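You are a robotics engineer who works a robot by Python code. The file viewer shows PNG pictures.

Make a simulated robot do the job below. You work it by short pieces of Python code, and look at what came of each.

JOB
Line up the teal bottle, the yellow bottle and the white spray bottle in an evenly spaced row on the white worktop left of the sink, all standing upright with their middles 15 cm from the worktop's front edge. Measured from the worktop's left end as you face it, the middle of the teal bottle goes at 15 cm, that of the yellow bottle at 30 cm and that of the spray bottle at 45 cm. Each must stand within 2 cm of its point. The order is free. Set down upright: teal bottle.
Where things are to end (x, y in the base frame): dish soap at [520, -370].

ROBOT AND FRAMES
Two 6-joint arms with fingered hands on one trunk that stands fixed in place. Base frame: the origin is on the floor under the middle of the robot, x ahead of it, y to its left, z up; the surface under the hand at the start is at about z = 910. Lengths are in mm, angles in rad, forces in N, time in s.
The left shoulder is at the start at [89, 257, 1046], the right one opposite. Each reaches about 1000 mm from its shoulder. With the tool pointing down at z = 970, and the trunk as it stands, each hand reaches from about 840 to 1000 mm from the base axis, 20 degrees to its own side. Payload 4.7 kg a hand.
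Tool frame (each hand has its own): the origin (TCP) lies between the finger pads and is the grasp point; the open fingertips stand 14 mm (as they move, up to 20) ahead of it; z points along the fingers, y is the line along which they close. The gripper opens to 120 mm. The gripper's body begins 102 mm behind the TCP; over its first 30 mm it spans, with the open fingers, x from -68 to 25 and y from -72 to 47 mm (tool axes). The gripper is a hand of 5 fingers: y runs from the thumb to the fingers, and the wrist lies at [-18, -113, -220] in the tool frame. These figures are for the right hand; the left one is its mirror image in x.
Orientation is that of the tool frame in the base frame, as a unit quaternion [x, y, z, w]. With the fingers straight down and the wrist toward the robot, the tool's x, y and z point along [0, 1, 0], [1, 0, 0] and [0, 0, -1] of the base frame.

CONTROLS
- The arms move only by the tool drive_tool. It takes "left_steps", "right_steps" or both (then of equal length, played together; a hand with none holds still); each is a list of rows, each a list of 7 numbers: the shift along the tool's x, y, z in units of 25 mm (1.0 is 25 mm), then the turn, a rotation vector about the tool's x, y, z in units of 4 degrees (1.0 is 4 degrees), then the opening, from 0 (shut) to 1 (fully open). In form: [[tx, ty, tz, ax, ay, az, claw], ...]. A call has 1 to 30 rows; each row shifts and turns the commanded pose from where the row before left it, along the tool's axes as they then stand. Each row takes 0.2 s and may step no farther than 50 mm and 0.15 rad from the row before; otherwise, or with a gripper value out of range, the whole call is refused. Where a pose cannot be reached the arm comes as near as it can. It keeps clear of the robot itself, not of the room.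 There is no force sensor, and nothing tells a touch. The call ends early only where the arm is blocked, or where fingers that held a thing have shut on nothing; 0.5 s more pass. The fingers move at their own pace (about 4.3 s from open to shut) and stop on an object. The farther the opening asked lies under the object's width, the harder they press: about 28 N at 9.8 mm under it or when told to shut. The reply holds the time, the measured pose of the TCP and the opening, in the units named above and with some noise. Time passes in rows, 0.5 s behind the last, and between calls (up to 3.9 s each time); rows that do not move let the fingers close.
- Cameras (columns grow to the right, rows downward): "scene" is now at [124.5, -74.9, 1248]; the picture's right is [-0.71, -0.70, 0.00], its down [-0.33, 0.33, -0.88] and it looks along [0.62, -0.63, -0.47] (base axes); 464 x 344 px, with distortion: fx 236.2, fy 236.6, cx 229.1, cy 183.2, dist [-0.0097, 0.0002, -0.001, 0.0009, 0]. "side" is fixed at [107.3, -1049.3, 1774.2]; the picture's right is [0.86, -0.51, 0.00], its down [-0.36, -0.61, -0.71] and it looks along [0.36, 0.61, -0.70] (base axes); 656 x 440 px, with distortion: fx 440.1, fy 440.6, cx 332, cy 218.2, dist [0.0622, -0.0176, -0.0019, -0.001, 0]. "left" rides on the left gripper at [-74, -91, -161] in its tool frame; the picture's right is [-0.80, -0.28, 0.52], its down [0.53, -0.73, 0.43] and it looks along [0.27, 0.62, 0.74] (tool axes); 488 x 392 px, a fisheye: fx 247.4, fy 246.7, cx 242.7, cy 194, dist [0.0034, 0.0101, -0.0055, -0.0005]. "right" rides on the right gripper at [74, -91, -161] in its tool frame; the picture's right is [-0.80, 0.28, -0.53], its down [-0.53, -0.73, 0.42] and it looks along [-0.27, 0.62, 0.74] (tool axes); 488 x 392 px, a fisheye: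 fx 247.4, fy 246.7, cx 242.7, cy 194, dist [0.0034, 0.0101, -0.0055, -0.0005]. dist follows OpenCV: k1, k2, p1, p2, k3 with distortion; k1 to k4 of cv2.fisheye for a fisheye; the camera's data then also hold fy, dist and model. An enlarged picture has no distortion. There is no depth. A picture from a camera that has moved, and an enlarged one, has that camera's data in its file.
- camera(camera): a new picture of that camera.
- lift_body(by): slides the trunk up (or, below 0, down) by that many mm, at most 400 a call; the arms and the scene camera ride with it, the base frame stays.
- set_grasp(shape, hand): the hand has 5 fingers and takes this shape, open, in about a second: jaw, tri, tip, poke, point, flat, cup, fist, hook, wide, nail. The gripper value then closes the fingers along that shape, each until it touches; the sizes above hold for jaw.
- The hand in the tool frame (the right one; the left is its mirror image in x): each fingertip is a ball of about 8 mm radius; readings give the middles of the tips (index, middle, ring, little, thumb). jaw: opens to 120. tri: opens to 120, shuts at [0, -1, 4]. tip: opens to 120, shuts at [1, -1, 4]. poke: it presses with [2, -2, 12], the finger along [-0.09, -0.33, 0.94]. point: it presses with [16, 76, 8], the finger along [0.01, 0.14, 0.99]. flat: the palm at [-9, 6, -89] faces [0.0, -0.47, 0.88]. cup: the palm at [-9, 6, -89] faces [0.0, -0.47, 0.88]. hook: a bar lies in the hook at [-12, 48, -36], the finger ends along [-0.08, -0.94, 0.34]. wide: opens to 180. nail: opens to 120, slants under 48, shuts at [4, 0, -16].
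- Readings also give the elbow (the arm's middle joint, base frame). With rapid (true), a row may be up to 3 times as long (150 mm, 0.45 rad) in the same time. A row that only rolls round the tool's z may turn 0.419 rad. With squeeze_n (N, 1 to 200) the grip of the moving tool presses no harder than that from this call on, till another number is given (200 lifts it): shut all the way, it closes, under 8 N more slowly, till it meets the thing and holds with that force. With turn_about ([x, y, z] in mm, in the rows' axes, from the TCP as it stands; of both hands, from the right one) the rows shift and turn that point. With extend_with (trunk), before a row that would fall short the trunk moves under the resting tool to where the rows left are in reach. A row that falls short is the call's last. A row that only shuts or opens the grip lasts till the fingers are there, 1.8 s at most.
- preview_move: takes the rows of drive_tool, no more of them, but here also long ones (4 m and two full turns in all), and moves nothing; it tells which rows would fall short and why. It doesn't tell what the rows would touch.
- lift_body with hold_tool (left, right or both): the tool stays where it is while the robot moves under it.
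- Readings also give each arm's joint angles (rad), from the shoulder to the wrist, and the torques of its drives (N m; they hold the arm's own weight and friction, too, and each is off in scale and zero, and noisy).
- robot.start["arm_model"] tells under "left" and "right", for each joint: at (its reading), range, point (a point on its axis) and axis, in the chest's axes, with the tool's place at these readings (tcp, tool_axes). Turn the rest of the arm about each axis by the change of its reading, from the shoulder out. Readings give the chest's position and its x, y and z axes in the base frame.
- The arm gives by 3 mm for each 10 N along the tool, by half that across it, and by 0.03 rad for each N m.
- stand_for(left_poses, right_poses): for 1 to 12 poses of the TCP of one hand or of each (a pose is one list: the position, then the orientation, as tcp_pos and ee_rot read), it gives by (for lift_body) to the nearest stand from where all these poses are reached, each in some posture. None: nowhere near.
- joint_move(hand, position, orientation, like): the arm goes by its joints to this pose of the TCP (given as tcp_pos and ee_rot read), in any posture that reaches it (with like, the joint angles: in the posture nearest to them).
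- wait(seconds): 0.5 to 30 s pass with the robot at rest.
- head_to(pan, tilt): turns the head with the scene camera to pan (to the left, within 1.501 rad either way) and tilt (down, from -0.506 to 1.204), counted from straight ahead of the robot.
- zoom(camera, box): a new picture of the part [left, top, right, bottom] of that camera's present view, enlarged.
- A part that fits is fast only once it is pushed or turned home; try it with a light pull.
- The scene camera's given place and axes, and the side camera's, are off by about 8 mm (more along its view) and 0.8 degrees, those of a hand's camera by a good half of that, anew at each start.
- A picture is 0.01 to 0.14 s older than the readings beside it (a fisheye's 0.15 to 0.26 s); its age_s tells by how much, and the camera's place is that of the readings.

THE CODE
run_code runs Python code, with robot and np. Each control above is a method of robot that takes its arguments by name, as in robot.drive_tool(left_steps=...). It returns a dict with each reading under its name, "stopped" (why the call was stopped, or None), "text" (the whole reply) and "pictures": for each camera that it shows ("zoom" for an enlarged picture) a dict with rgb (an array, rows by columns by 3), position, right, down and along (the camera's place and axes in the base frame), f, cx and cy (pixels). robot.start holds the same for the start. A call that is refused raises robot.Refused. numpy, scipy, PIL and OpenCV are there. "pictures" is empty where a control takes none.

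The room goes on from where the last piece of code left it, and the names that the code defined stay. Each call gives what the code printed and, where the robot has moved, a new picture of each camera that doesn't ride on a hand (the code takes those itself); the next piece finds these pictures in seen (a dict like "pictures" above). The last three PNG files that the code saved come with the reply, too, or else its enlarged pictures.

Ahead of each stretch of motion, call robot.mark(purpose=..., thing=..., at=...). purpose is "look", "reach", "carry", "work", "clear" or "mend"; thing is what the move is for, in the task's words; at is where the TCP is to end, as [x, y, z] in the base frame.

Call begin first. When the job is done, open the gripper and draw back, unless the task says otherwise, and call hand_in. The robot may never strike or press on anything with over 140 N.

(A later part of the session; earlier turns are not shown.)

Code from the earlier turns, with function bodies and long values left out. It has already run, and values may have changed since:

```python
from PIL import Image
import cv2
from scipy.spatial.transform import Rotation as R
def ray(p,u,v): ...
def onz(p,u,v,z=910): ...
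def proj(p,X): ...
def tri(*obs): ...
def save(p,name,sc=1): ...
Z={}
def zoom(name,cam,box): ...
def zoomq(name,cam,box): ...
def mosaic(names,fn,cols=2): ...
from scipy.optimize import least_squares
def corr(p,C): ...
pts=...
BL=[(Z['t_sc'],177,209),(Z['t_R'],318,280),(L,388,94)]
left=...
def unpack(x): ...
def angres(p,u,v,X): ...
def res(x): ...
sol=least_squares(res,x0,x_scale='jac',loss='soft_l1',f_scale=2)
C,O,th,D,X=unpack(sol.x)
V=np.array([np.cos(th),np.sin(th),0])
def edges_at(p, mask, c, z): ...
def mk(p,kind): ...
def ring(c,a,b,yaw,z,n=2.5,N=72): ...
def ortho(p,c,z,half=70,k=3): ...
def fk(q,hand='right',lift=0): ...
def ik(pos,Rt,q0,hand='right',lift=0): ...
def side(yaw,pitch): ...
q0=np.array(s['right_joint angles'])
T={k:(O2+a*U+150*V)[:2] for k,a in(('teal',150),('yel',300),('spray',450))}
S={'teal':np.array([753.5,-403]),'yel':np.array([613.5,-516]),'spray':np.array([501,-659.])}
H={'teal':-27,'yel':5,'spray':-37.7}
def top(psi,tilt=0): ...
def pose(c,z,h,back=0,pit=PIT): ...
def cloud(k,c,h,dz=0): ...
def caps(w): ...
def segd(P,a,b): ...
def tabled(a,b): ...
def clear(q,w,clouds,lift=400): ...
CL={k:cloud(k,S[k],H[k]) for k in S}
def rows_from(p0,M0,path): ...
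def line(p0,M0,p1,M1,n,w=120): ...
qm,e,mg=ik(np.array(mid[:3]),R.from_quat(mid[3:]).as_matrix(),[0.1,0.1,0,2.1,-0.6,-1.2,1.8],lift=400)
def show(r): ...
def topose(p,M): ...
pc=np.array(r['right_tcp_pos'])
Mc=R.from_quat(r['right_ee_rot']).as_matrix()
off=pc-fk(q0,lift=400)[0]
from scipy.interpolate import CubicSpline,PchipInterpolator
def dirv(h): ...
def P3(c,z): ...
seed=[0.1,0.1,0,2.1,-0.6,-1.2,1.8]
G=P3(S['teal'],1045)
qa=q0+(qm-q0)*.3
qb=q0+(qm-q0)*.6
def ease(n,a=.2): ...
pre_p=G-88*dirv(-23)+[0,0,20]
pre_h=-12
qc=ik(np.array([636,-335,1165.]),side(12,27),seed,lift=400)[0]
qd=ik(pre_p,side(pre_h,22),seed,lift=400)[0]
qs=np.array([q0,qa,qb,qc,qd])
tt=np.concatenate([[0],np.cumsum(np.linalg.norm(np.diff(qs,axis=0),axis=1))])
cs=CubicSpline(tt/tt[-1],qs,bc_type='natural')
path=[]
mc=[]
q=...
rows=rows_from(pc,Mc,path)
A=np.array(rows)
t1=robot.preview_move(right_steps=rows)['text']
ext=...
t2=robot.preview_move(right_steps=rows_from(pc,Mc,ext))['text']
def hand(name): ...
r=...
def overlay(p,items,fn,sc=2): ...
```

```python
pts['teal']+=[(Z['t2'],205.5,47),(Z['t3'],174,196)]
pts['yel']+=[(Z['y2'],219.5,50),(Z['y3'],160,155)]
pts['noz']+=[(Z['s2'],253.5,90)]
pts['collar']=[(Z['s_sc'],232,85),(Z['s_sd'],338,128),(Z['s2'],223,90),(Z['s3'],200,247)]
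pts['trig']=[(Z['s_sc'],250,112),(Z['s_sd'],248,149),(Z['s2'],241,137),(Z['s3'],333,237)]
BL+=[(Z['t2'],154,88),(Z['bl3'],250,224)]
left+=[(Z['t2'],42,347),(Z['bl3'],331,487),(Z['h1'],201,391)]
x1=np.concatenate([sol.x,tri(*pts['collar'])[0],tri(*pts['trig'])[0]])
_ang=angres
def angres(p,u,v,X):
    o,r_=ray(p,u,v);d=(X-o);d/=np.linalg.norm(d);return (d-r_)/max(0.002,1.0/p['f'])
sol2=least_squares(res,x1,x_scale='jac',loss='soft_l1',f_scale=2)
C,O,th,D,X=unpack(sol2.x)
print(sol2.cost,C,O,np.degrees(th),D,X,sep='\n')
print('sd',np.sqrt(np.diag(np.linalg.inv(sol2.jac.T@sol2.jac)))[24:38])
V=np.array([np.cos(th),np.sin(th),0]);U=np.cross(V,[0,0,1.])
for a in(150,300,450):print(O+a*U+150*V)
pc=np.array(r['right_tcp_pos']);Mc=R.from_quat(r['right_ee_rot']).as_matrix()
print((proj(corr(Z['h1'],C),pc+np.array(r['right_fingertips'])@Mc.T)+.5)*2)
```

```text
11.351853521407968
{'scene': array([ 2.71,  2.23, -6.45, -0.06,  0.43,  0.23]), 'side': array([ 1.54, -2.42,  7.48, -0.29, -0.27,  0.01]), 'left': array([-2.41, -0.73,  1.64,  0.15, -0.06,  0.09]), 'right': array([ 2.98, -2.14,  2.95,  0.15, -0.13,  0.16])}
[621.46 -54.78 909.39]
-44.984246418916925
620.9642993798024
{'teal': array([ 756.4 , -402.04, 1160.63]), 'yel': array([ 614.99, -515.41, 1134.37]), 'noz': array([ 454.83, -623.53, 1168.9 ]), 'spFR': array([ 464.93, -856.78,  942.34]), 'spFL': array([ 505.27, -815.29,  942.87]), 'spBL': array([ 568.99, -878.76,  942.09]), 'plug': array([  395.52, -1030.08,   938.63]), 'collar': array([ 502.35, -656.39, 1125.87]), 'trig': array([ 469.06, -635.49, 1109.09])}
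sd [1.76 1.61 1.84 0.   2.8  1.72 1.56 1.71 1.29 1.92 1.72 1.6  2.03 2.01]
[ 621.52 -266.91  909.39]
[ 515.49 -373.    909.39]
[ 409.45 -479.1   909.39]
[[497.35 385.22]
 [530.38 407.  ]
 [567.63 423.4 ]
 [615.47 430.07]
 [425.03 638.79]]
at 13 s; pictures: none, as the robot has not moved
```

```python
S={'teal':X['teal'][:2].copy(),'yel':X['yel'][:2].copy(),'spray':np.array([502.4,-656.8])}
O2=np.array([622,-54.5,909.5]);T={k:(O2+a*U+150*V)[:2] for k,a in(('teal',150),('yel',300),('spray',450))}
CL={k:cloud(k,S[k],H[k]) for k in S}
cmd=[path[-1][0].copy(),path[-1][1].copy()]
def spline(wps,n,wf,a=.25):
    # wps: rows of x,y,z,heading,pitch
    W=np.array(wps,float);dd=np.linalg.norm(np.diff(W,axis=0)*[1,1,1,3,3],axis=1);t=np.concatenate([[0],np.cumsum(dd)])/dd.sum()
    f=PchipInterpolator(t,W)
    return [(f(u)[:3],side(*f(u)[3:]),wf((i+1)/n) if callable(wf) else wf) for i,u in enumerate(np.minimum(ease(n,a),1))]
def check(path,clouds,wr=None,verbose=False):
    q=np.array(r['right_joint angles']);mc=[];mm=[]
    for p,M,w in path:
        q,e,mg=ik(p,M,q,lift=400);c=clear(q,wr or w,clouds);mc.append(c);mm.append((e,mg,q[1]))
        if verbose: print(p.round(),q,c)
    print({k:min(c[k] for c in mc) for k in mc[0]},'ik err',round(np.max(mm,0)[0],1),'margin,q2',np.min(mm,0)[1:])
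    rows=rows_from(*cmd,path);A=np.array(rows);print('max step',round(np.linalg.norm(A[:,:3],axis=1).max()*25,1),round(np.radians(np.linalg.norm(A[:,3:6],axis=1).max()*4),3))
    t=robot.preview_move(right_steps=rows)['text'];print(t.split('\n')[0]);return 'every row' in t
def go(path,**kw):
    global r
    r=robot.drive_tool(right_steps=rows_from(*cmd,path),**kw)
    cmd[0],cmd[1]=np.array(path[-1][0],float),path[-1][1]
    show(r);print('pos err',np.array(r['right_tcp_pos'])-cmd[0],'rot err deg',np.degrees((R.from_quat(r['right_ee_rot'])*R.from_matrix(cmd[1]).inv()).as_rotvec()))
G=P3(S['teal'],1045)-1*dirv(-26)
path=spline([[*cmd[0],-12,22],[*(G-45*dirv(-26)+[0,0,7]),-20,22],[*G,-26,22]],8,lambda t:100 if t<.6 else 80)
if check(path,CL):
    robot.mark(purpose='reach',thing='teal bottle',at=[float(a) for a in G])
    go(path+[(G,path[-1][1],0)])
    hand('h2');zoom('g','side',[320,110,480,240])['cam']='side'
```

```text
{'teal': (8, 'thumb'), 'yel': (51, 'finger'), 'spray': (212, 'finger'), 'table': (67, 'elb')} ik err 0.0 margin,q2 [ 0.33 -0.08]
max step 15.7 0.045
every row is in reach
t 16.6 stopped None 
tcp [754.2, -400.0, 1046.8] [0.808, -0.184, 0.546, 0.126] w 52.8 
tips [[7.0, 36.7, 4.9], [-13.5, 38.2, 3.6], [-33.6, 37.0, -0.2], [-49.6, 47.8, -13.8], [-0.3, -35.4, 3.0]] 
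q [0.466, 0.002, 0.0, 1.442, -1.159, -1.395, 2.512] 
tq [22.2, 2.3, 0.06, 9.69, -2.0, 0.75, -0.05] elbow [292.3, -248.8, 1045.5] chest [7.2, -1.4, 1413.8]
pos err [-1.3  1.6  1.8] rot err deg [-0.2  -0.05  0.24]
g (444, 656, 3) {'position': array([  107.3, -1049.3,  1774.2]), 'right': array([ 0.86, -0.51,  0.  ]), 'down': array([-0.36, -0.61, -0.71]), 'along': array([ 0.36,  0.61, -0.7 ]), 'f': 1510.5, 'cx': 96.1, 'cy': 369.0, 'age_s': 0.108}
at 17 s; pictures: scene, side, h.png, g.png
```

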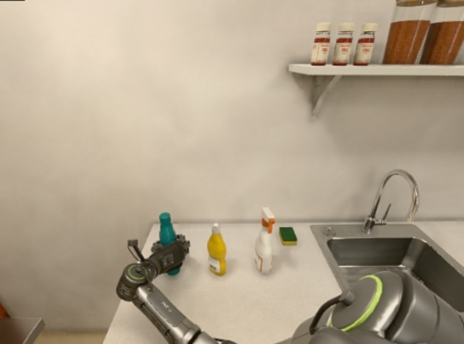

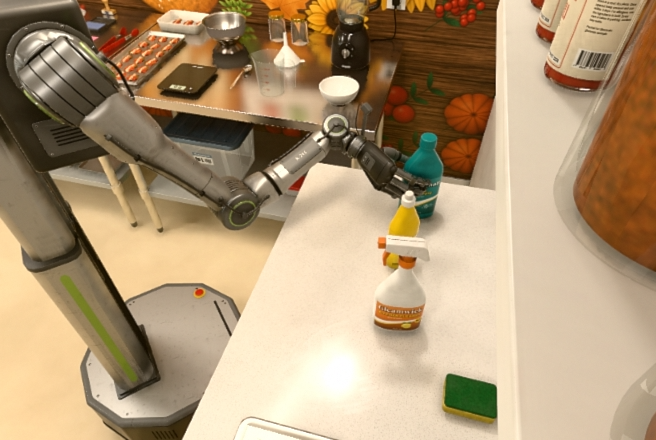

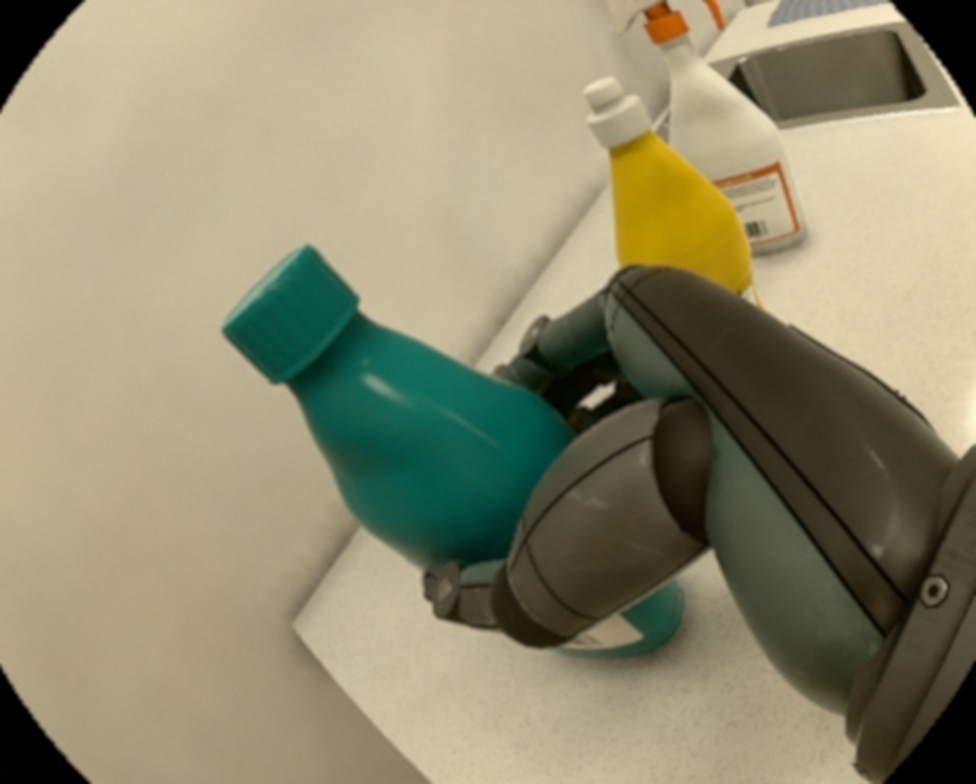

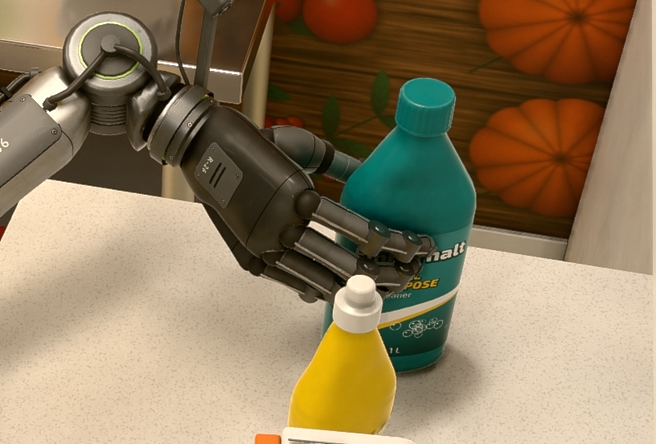

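```python
print('cap predicted',proj(corr(Z['g'],C),X['teal']),(proj(corr(Z['h2'],C),X['teal'])+.5)*2)
print(tri((corr(Z['g'],C),427,92),(corr(Z['h2'],C),265/2-.5,287/2-.5)))
HP=32
Pl=P3(T['teal'],1045)-1*dirv(HP)
path=spline([[*G,-26,22],[*(G+[0,0,20]),-26,22],[*((G+Pl)/2+[0,0,32]),6,22],[*(Pl+[0,0,20]),HP,22]],17,0)
if check(path,{k:CL[k] for k in('yel','spray')},wr=56):
    robot.mark(purpose='carry',thing='teal bottle',at=[float(a) for a in Pl])
    go(path)
    hand('h3');zoomq('g1','side',[290,100,410,220]);zoomq('g2','scene',[105,225,205,320]);mosaic(['g1','g2'],'m1.png')
```

```text
cap predicted [[427.34  92.95]] [[262.24 278.92]]
(array([ 757.27, -400.33, 1159.08]), [0.9, 0.9])
{'yel': (76, 'finger'), 'spray': (243, 'palm'), 'table': (70, 'elb')} ik err 0.0 margin,q2 [ 0.35 -0.02]
max step 20.3 0.118
every row is in reach
t 20.5 stopped None 
tcp [621.0, -266.8, 1065.4] [0.798, 0.227, 0.537, -0.155] w 52.1 
tips [[6.1, 37.4, 4.8], [-13.7, 36.8, 5.1], [-33.6, 37.0, -0.2], [-50.4, 44.4, -14.1], [0.0, -35.9, 3.4]] 
q [-0.042, 0.035, 0.0, 2.18, -0.127, -0.88, 1.484] 
tq [15.75, 0.57, -0.03, 15.27, -0.16, 4.97, 0.25] elbow [84.3, -282.6, 986.3] chest [7.2, -2.5, 1413.6]
pos err [-0.21  0.36  0.4 ] rot err deg [ 0.14  0.16 -0.1 ]
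m1.png cell 700 500
at 21 s; pictures: scene, side, h.png, m1.png
```

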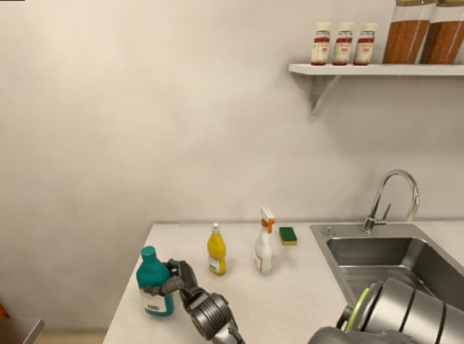

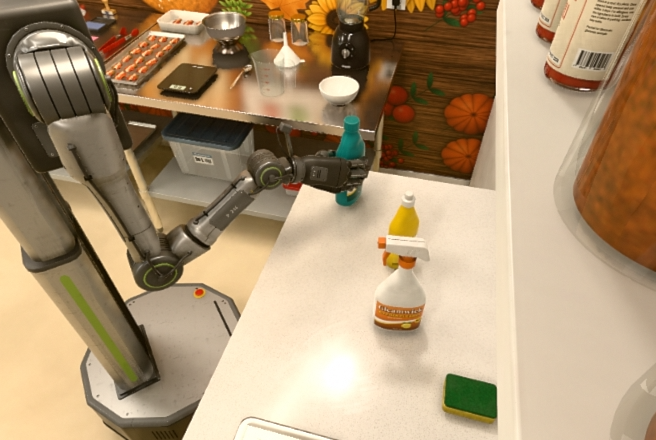

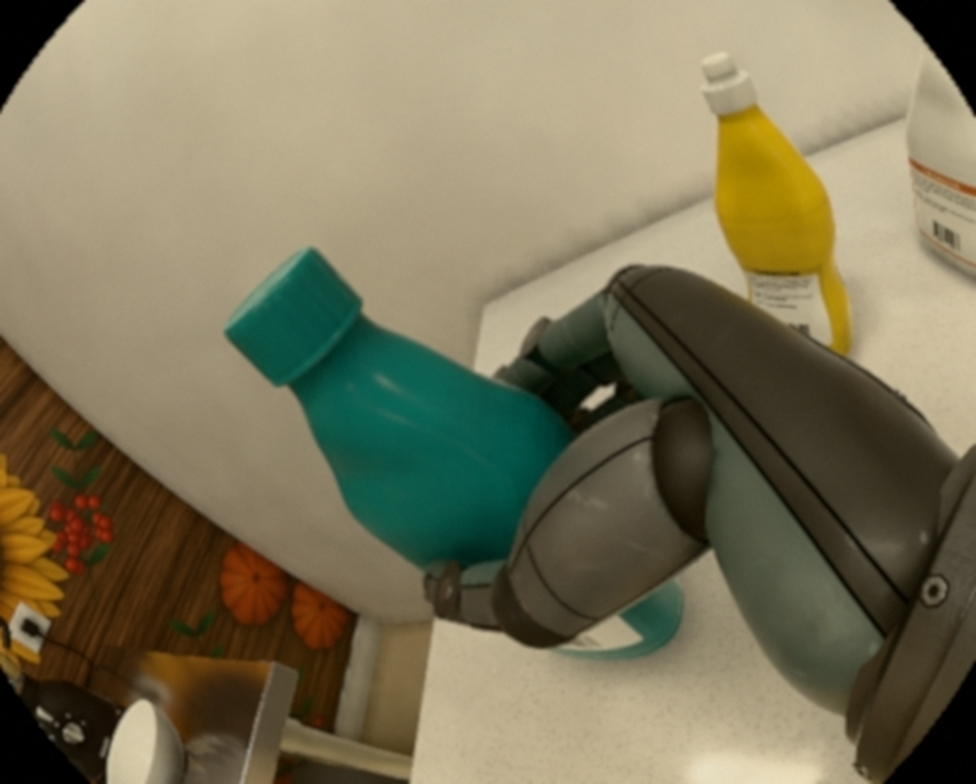

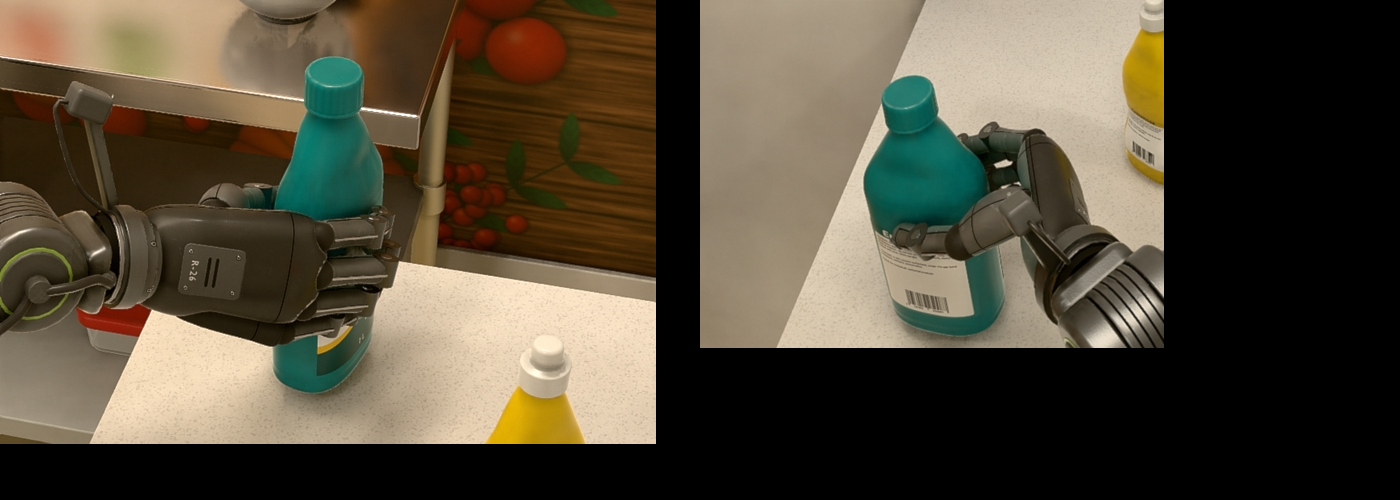

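```python
print(tri((corr(Z['g1'],C),334.5,72),(corr(Z['g2'],C),208,92),(corr(Z['h3'],C),268/2-.5,289/2-.5)),T['teal'])
zoomq('y4','right',[330,15,450,190])
p=corr(Z['y4'],C);m=mk(Z['y4'],'y');m2=mk(Z['y2'],'y')
for z in(1000,1010,1020,1030,1040):print(z,edges_at(p,m,S['yel'],z),edges_at(corr(Z['h2'],C),mk(Z['h2'],'y'),S['yel'],z),edges_at(corr(Z['y2'],C),m2,S['yel'],z))
Pl2=Pl-2*dirv(HP)
M=side(HP,22)
path=[(Pl2+(cmd[0]-Pl2)*f,M,0) for f in(.75,.45,.2,.07,0)]
go(path)
hand('h4');zoomq('g1','side',[290,100,410,220]);zoomq('g2','scene',[105,230,205,325]);mosaic(['g1','g2'],'m1.png')
```

```text
(array([ 623.43, -268.03, 1178.24]), [0.9, 0.2, 0.7]) [ 622.06 -266.63]
1000 (np.float64(-35.0), np.float64(35.0), np.float64(-60.472224022619834)) (np.float64(-32.25), np.float64(-7.0), np.float64(-105.21092545147359)) (np.float64(-35.0), np.float64(29.5), np.float64(-41.701023450761895))
1010 (np.float64(-36.5), np.float64(36.75), np.float64(-60.472224022619834)) (np.float64(-35.25), np.float64(2.75), np.float64(-105.21092545147359)) (np.float64(-35.25), np.float64(32.0), np.float64(-41.701023450761895))
1020 (np.float64(-36.75), np.float64(38.0), np.float64(-60.472224022619834)) (np.float64(-34.5), np.float64(17.25), np.float64(-105.21092545147359)) (np.float64(-35.25), np.float64(33.5), np.float64(-41.701023450761895))
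1030 (np.float64(-36.5), np.float64(37.5), np.float64(-60.472224022619834)) (np.float64(-35.25), np.float64(34.75), np.float64(-105.21092545147359)) (np.float64(-34.5), np.float64(33.75), np.float64(-41.701023450761895))
1040 (np.float64(-35.0), np.float64(37.0), np.float64(-60.472224022619834)) (np.float64(-34.0), np.float64(38.25), np.float64(-105.21092545147359)) (np.float64(-32.0), np.float64(34.0), np.float64(-41.701023450761895))
t 22.0 stopped None 
tcp [618.3, -268.3, 1047.9] [0.797, 0.228, 0.538, -0.155] w 52.1 
tips [[6.1, 37.4, 4.8], [-13.7, 36.8, 5.1], [-33.2, 35.7, -0.2], [-49.3, 44.0, -14.4], [0.0, -35.9, 3.4]] 
q [-0.068, 0.03, 0.0, 2.14, -0.126, -0.812, 1.482] 
tq [13.27, 0.9, 0.09, 13.54, -0.28, 3.84, 0.18] elbow [72.9, -279.1, 987.7] chest [6.7, -2.2, 1413.6]
pos err [-1.21 -0.08  2.9 ] rot err deg [ 0.12 -0.01 -0.  ]
m1.png cell 700 500
at 22 s; pictures: scene, side, h.png, m1.png
```

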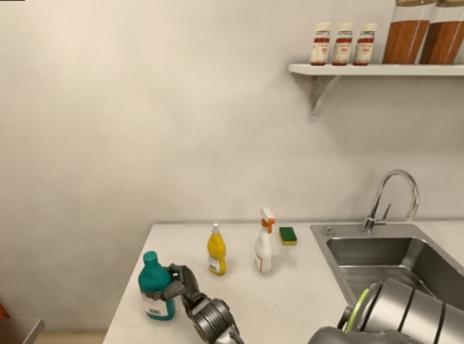

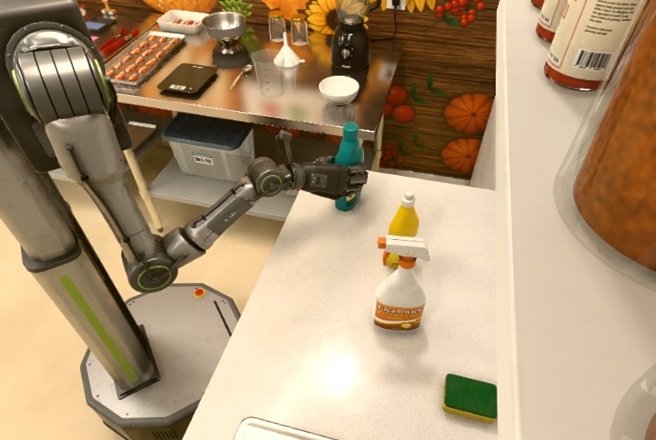

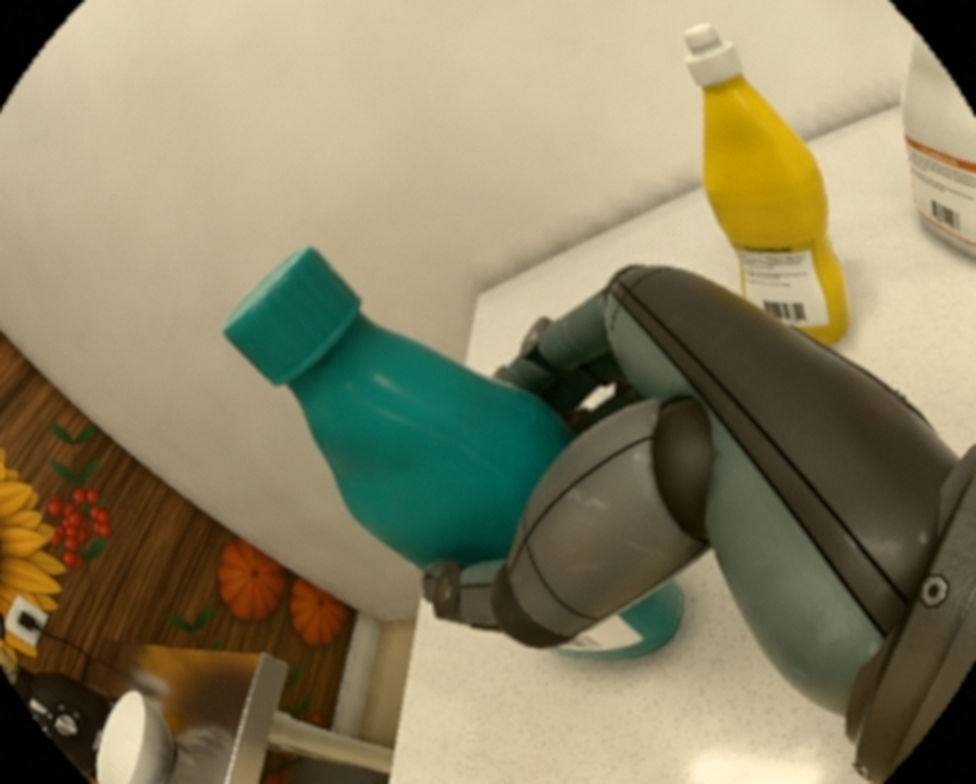

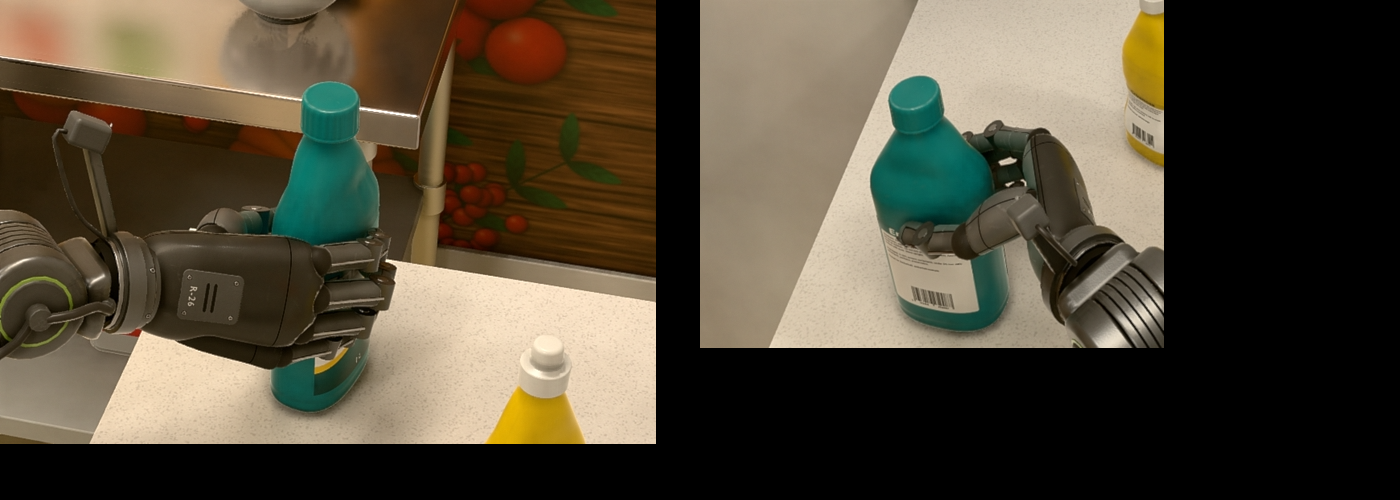

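```python
print(tri((corr(Z['g1'],C),331,97),(corr(Z['g2'],C),214,93),(corr(Z['h4'],C),267/2-.5,288/2-.5)),T['teal'])
CL['teal']=cloud('teal',T['teal'],31)
G=P3(S['yel'],1022)-1*dirv(3)
a=cmd[0]
wps=[[*a,32,22],[*(a-45*dirv(32)+[0,0,2]),32,22],[548,-325,1047,29,22],[535,-400,1043,15,22],[538,-480,1034,3,22],[552,-514,1028,1,22]]
path=spline(wps,16,88)
check(path,CL,verbose=True)
path2=spline([wps[-1],[*(G-35*dirv(3)+[0,0,2]),2,22],[*G,3,22]],6,lambda t:88 if t<.5 else 74)
check(path+path2,CL)
```

```text
(array([ 620.75, -268.39, 1160.47]), [0.6, 0.5, 0.3]) [ 622.06 -266.63]
[ 617. -270. 1045.] [-0.06  0.05  0.    2.12 -0.12 -0.81  1.5 ] {'teal': (13, 'finger'), 'yel': (125, 'finger'), 'spray': (247, 'palm'), 'table': (86, 'finger')}
[ 608. -274. 1046.] [-0.08  0.06  0.    2.14 -0.11 -0.81  1.5 ] {'teal': (13, 'finger'), 'yel': (121, 'finger'), 'spray': (241, 'palm'), 'table': (86, 'finger')}
[ 594. -283. 1047.] [-0.11  0.08  0.    2.17 -0.1  -0.81  1.51] {'teal': (14, 'finger'), 'yel': (115, 'finger'), 'spray': (231, 'palm'), 'table': (87, 'finger')}
[ 577. -296. 1047.] [-0.15  0.12  0.    2.21 -0.08 -0.8   1.54] {'teal': (21, 'thumb'), 'yel': (108, 'finger'), 'spray': (217, 'palm'), 'table': (87, 'finger')}
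[ 556. -313. 1047.] [-0.2   0.16  0.    2.24 -0.09 -0.8   1.59] {'teal': (34, 'thumb'), 'yel': (102, 'finger'), 'spray': (202, 'palm'), 'table': (87, 'finger')}
[ 546. -332. 1047.] [-0.23  0.19  0.    2.26 -0.14 -0.8   1.67] {'teal': (41, 'thumb'), 'yel': (92, 'finger'), 'spray': (187, 'palm'), 'table': (87, 'finger')}
[ 540. -353. 1046.] [-0.24  0.21  0.    2.26 -0.22 -0.82  1.76] {'teal': (48, 'thumb'), 'yel': (79, 'finger'), 'spray': (170, 'finger'), 'table': (87, 'finger')}
[ 536. -376. 1045.] [-0.25  0.22  0.    2.26 -0.31 -0.85  1.86] {'teal': (57, 'thumb'), 'yel': (65, 'finger'), 'spray': (149, 'finger'), 'table': (85, 'finger')}
[ 535. -399. 1043.] [-0.25  0.24  0.    2.25 -0.39 -0.88  1.95] {'teal': (68, 'thumb'), 'yel': (50, 'finger'), 'spray': (129, 'finger'), 'table': (84, 'finger')}
[ 535. -422. 1041.] [-0.24  0.27  0.    2.23 -0.45 -0.92  2.04] {'teal': (81, 'thumb'), 'yel': (34, 'finger'), 'spray': (110, 'finger'), 'table': (82, 'finger')}
[ 536. -445. 1039.] [-0.23  0.29  0.    2.21 -0.5  -0.96  2.12] {'teal': (97, 'thumb'), 'yel': (21, 'finger'), 'spray': (91, 'finger'), 'table': (79, 'finger')}
[ 537. -468. 1036.] [-0.22  0.33  0.    2.18 -0.53 -0.99  2.19] {'teal': (115, 'thumb'), 'yel': (18, 'finger'), 'spray': (71, 'finger'), 'table': (76, 'finger')}
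[ 540. -488. 1033.] [-0.21  0.37  0.    2.15 -0.54 -1.01  2.25] {'teal': (132, 'thumb'), 'yel': (21, 'finger'), 'spray': (52, 'finger'), 'table': (73, 'finger')}
[ 546. -503. 1030.] [-0.2   0.4   0.    2.12 -0.54 -1.02  2.29] {'teal': (143, 'thumb'), 'yel': (24, 'finger'), 'spray': (39, 'finger'), 'table': (71, 'finger')}
[ 550. -511. 1029.] [-0.19  0.42  0.    2.1  -0.53 -1.01  2.31] {'teal': (150, 'thumb'), 'yel': (27, 'finger'), 'spray': (31, 'finger'), 'table': (69, 'finger')}
[ 552. -514. 1028.] [-0.18  0.43  0.    2.09 -0.53 -1.01  2.32] {'teal': (153, 'thumb'), 'yel': (28, 'finger'), 'spray': (28, 'finger'), 'table': (68, 'finger')}
{'teal': (13, 'finger'), 'yel': (18, 'finger'), 'spray': (28, 'finger'), 'table': (68, 'finger')} ik err 0.0 margin,q2 [0.25 0.05]
max step 26.8 0.081
every row is in reach
{'teal': (13, 'finger'), 'yel': (9, 'thumb'), 'spray': (28, 'finger'), 'table': (51, 'elb')} ik err 0.0 margin,q2 [0.25 0.05]
max step 26.8 0.081
every row is in reach
at 22 s; pictures: scene, side
```

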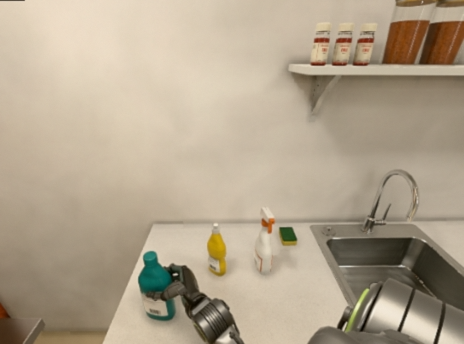

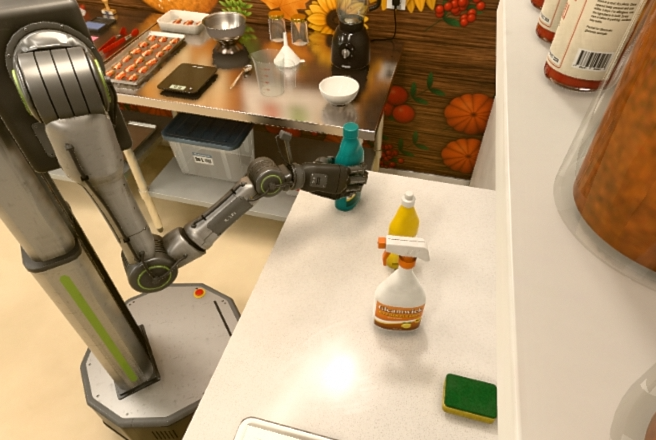

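```python
a=cmd[0].copy();b=a-62*dirv(32)+[0,0,2]
robot.mark(purpose='clear',thing='teal bottle',at=[float(x) for x in b])
go([(a,cmd[1],88)]+spline([[*a,32,22],[*b,32,22]],5,88))
wps=[[*b,32,22],[542,-330,1047,28,22],[529,-400,1043,15,22],[532,-480,1034,3,22],[550,-514,1028,1,22]]
path=spline(wps,11,88)
if r['stopped'] is None and check(path,CL):
    robot.mark(purpose='reach',thing='yellow bottle',at=[float(x) for x in G])
    go(path)
hand('h5');overlay(Z['h5'],CL.values(),'m2.png');zoomq('g1','side',[300,110,460,300]);zoomq('g2','scene',[125,205,285,325]);mosaic(['g1','g2'],'m1.png')
```

```text
t 25.1 stopped None 
tcp [565.5, -301.5, 1051.5] [0.797, 0.228, 0.537, -0.156] w 88.9 
tips [[7.1, 53.1, 5.2], [-13.8, 52.0, 5.2], [-33.3, 52.8, -0.5], [-49.6, 53.4, -15.4], [0.5, -54.2, 5.0]] 
q [-0.182, 0.134, 0.0, 2.246, -0.066, -0.812, 1.539] 
tq [6.51, 3.06, 0.06, 10.2, -0.3, 2.26, -0.15] elbow [18.4, -323.5, 991.8] chest [5.6, -2.5, 1413.9]
pos err [-1.44 -0.42  4.5 ] rot err deg [0.19 0.11 0.08]
{'teal': (30, 'thumb'), 'yel': (24, 'finger'), 'spray': (28, 'finger'), 'table': (68, 'finger')} ik err 0.0 margin,q2 [0.24 0.15]
max step 27.7 0.09
every row is in reach
t 27.8 stopped None 
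tcp [548.5, -513.8, 1028.3] [0.829, 0.008, 0.559, -0.004] w 88.8 
tips [[7.1, 53.1, 5.2], [-13.8, 52.0, 5.2], [-33.3, 52.8, -0.5], [-49.6, 53.4, -15.4], [0.5, -54.2, 5.0]] 
q [-0.199, 0.424, 0.0, 2.114, -0.536, -1.019, 2.307] 
tq [6.62, 10.52, 0.01, 8.92, -1.47, 1.21, -0.19] elbow [15.5, -440.8, 1028.8] chest [3.4, -3.1, 1414.3]
pos err [-1.5  0.2  0.3] rot err deg [-0.13  0.01  0.02]
m1.png cell 700 500
at 28 s; pictures: scene, side, h.png, m2.png, m1.png
```

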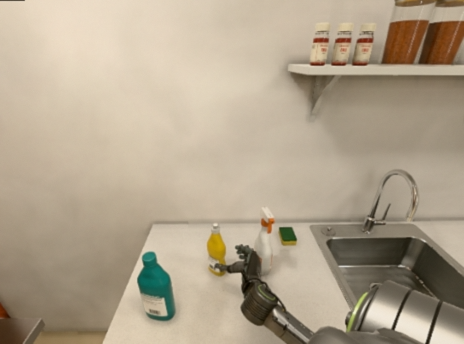

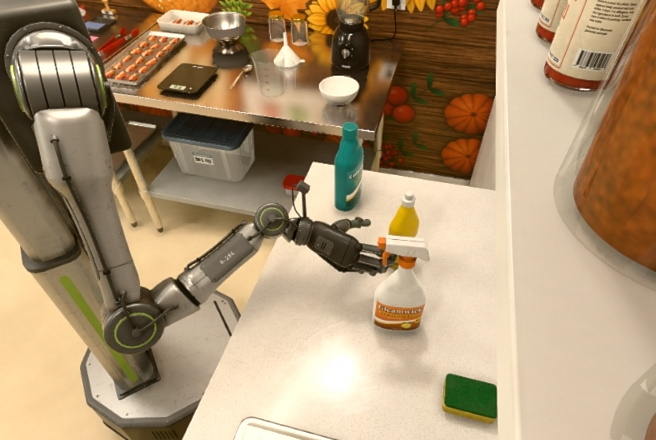

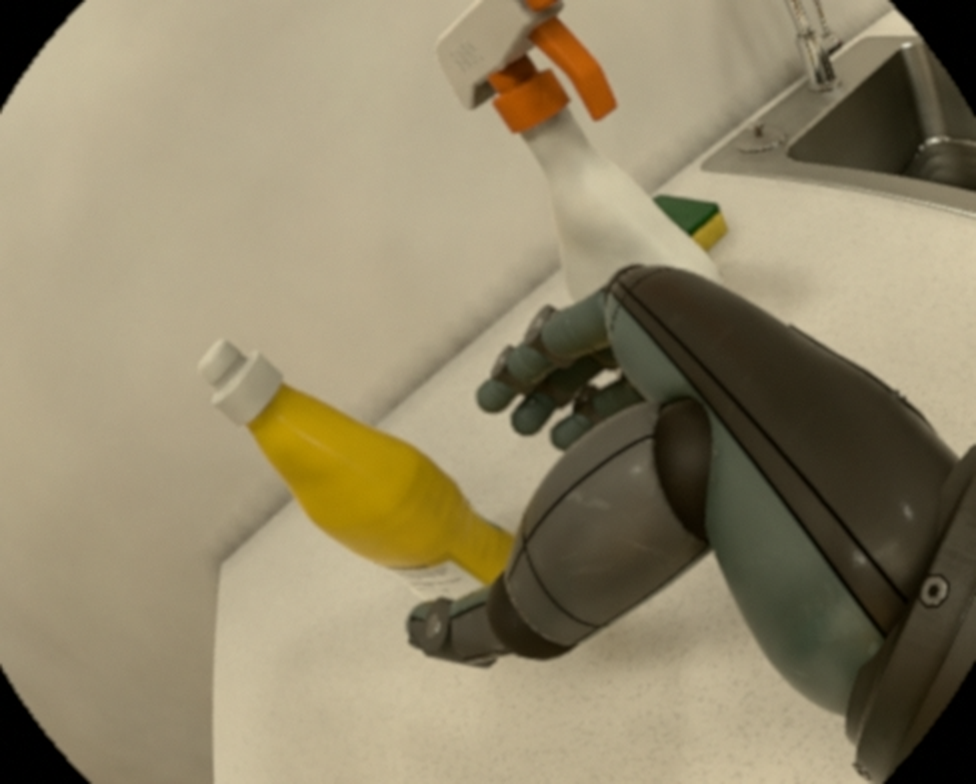

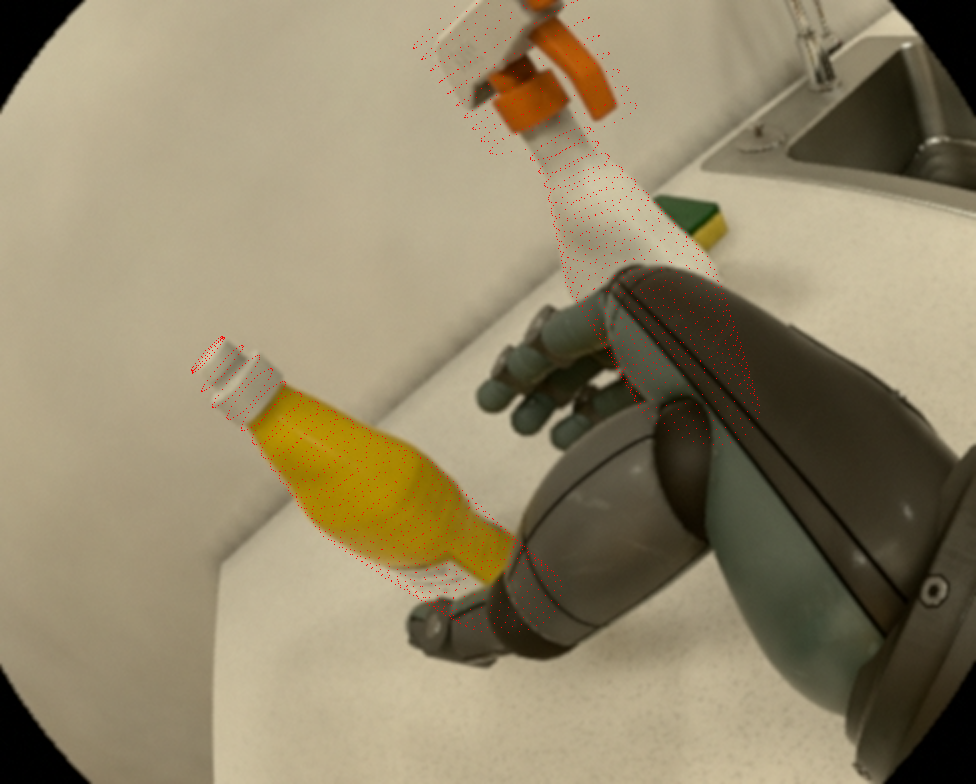

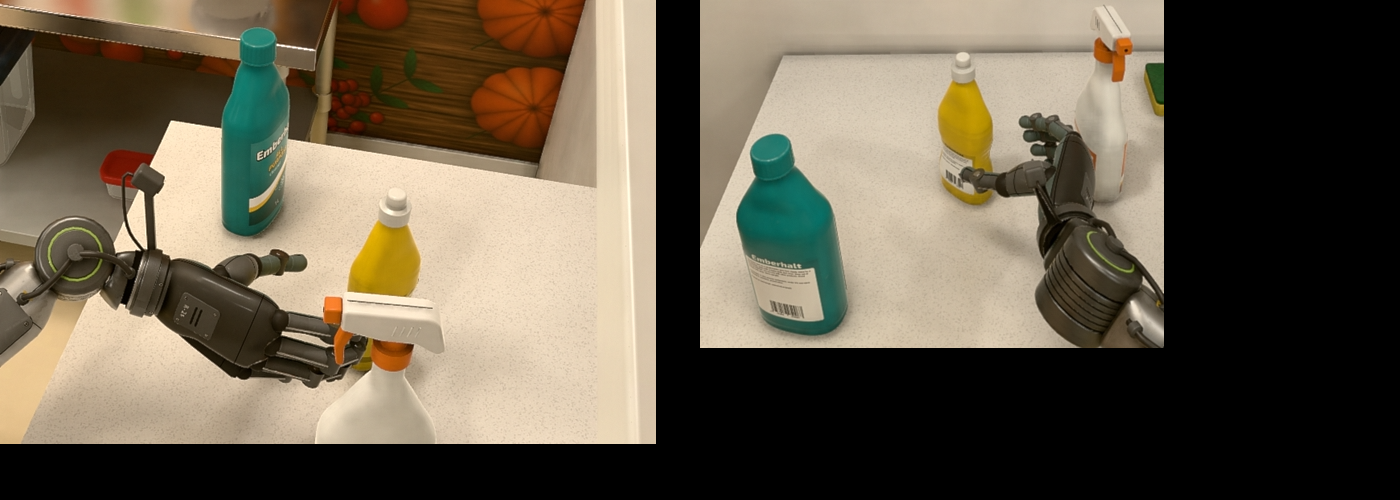

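```python
print('teal',tri((corr(Z['g1'],C),258,38),(corr(Z['g2'],C),70,149)))
G=P3(S['yel'],1026)
path=spline([[*cmd[0],1,22],[*(G-33*dirv(4)+[0,0,1]),3,22],[*G,5,22]],6,lambda t:88 if t<.5 else 74)
if check(path,CL):
    robot.mark(purpose='reach',thing='yellow bottle',at=[float(a) for a in G])
    go(path+[(G,path[-1][1],0)],squeeze_n=20)
    hand('h6');zoomq('g1','side',[320,170,460,300]);zoomq('g2','scene',[185,210,285,300]);mosaic(['g1','g2'],'m1.png')
    print('cap predicted',proj(corr(Z['g1'],C),X['yel']),proj(corr(Z['g2'],C),X['yel']),(proj(corr(Z['h6'],C),X['yel'])+.5)*2)
```

```text
teal (array([ 620.11, -265.31, 1158.96]), [0.6, 0.6])
{'teal': (148, 'thumb'), 'yel': (9, 'thumb'), 'spray': (28, 'finger'), 'table': (54, 'elb')} ik err 0.0 margin,q2 [0.43 0.44]
max step 14.0 0.015
every row is in reach
t 31.4 stopped None 
tcp [613.8, -514.4, 1028.7] [0.83, 0.035, 0.557, -0.024] w 43.4 
tips [[7.1, 28.9, 5.2], [-13.4, 30.0, 3.9], [-33.4, 28.3, 0.0], [-50.7, 26.1, -14.9], [1.1, -31.8, 3.1]] 
q [-0.068, 0.45, 0.0, 1.976, -0.457, -0.96, 2.264] 
tq [10.54, 10.69, -0.03, 9.42, -1.64, 1.59, -0.04] elbow [74.1, -452.2, 1030.3] chest [5.6, -3.1, 1412.6]
pos err [-1.19  1.01  2.7 ] rot err deg [ 0.03  0.27 -0.14]
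m1.png cell 700 500
cap predicted [[394.28  79.28]] [[156.68  55.65]] [[281.37 300.44]]
at 31 s; pictures: scene, side, h.png, m1.png
```

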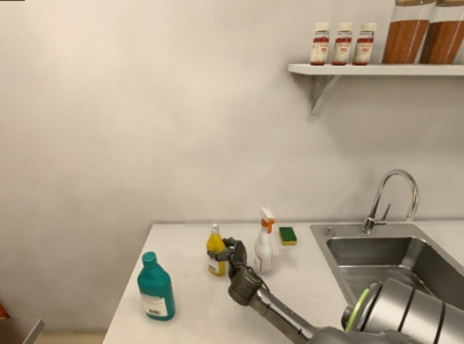

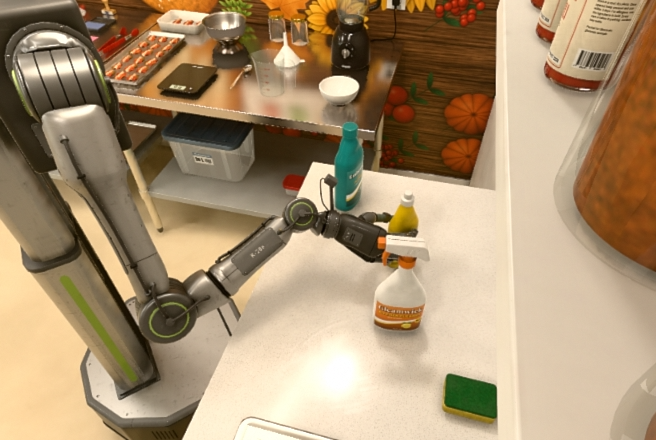

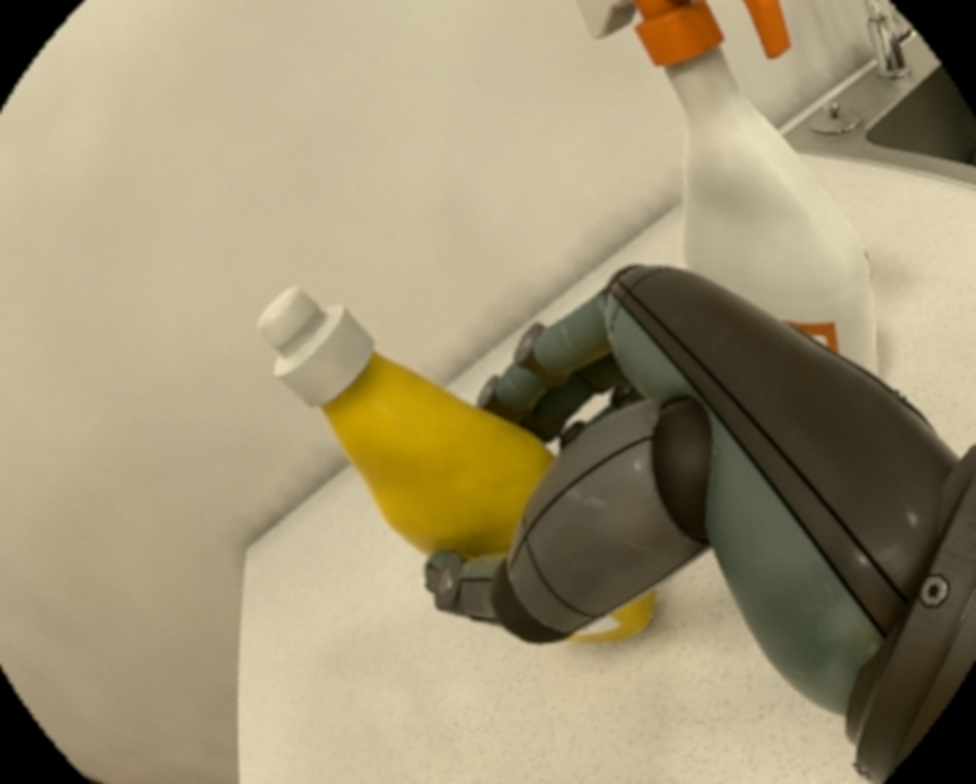

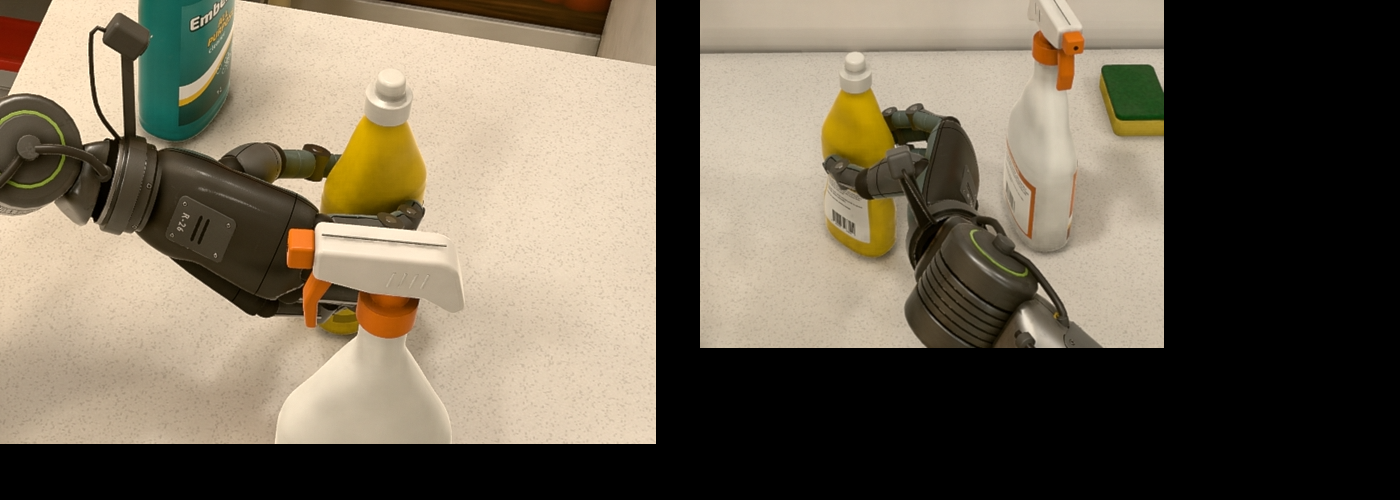

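```python
Ty=np.array([517,-372.])
Pl=P3(Ty,1026)-1.5*dirv(HP)
path=spline([[*G,5,22],[*(G+[0,0,18]),5,22],[*((G+Pl)/2+[0,0,28]),18,22],[*(Pl+[0,0,17]),HP,22]],14,0)
if check(path,{k:CL[k] for k in('teal','spray')},wr=46):
    robot.mark(purpose='carry',thing='yellow bottle',at=[float(a) for a in Pl])
    go(path)
    hand('h7');zoomq('g1','side',[270,150,400,270]);zoomq('g2','scene',[165,235,265,330]);mosaic(['g1','g2'],'m1.png')
    cp=P3(Ty,1134.4+17)
    print('cap predicted',proj(corr(Z['g1'],C),cp),proj(corr(Z['g2'],C),cp),(proj(corr(Z['h7'],C),cp)+.5)*2)
```

```text
{'teal': (83, 'thumb'), 'spray': (45, 'palm'), 'table': (56, 'elb')} ik err 0.0 margin,q2 [0.26 0.41]
max step 23.8 0.062
every row is in reach
t 34.6 stopped None 
tcp [515.5, -370.6, 1045.0] [0.798, 0.229, 0.536, -0.154] w 41.4 
tips [[7.1, 28.9, 5.2], [-13.0, 29.5, 4.7], [-32.6, 27.6, 0.8], [-51.0, 25.8, -14.3], [-0.7, -31.6, 3.7]] 
q [-0.325, 0.396, 0.0, 2.276, -0.038, -0.71, 1.777] 
tq [4.97, 8.63, -0.21, 11.87, -0.77, 3.33, 0.01] elbow [-42.5, -426.2, 1036.6] chest [4.5, -3.1, 1415.1]
pos err [-0.23  2.19  2.  ] rot err deg [-0.1   0.19  0.03]
m1.png cell 700 500
cap predicted [[332.19  58.47]] [[184.06  81.09]] [[279.74 297.48]]
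at 35 s; pictures: scene, side, h.png, m1.png
```

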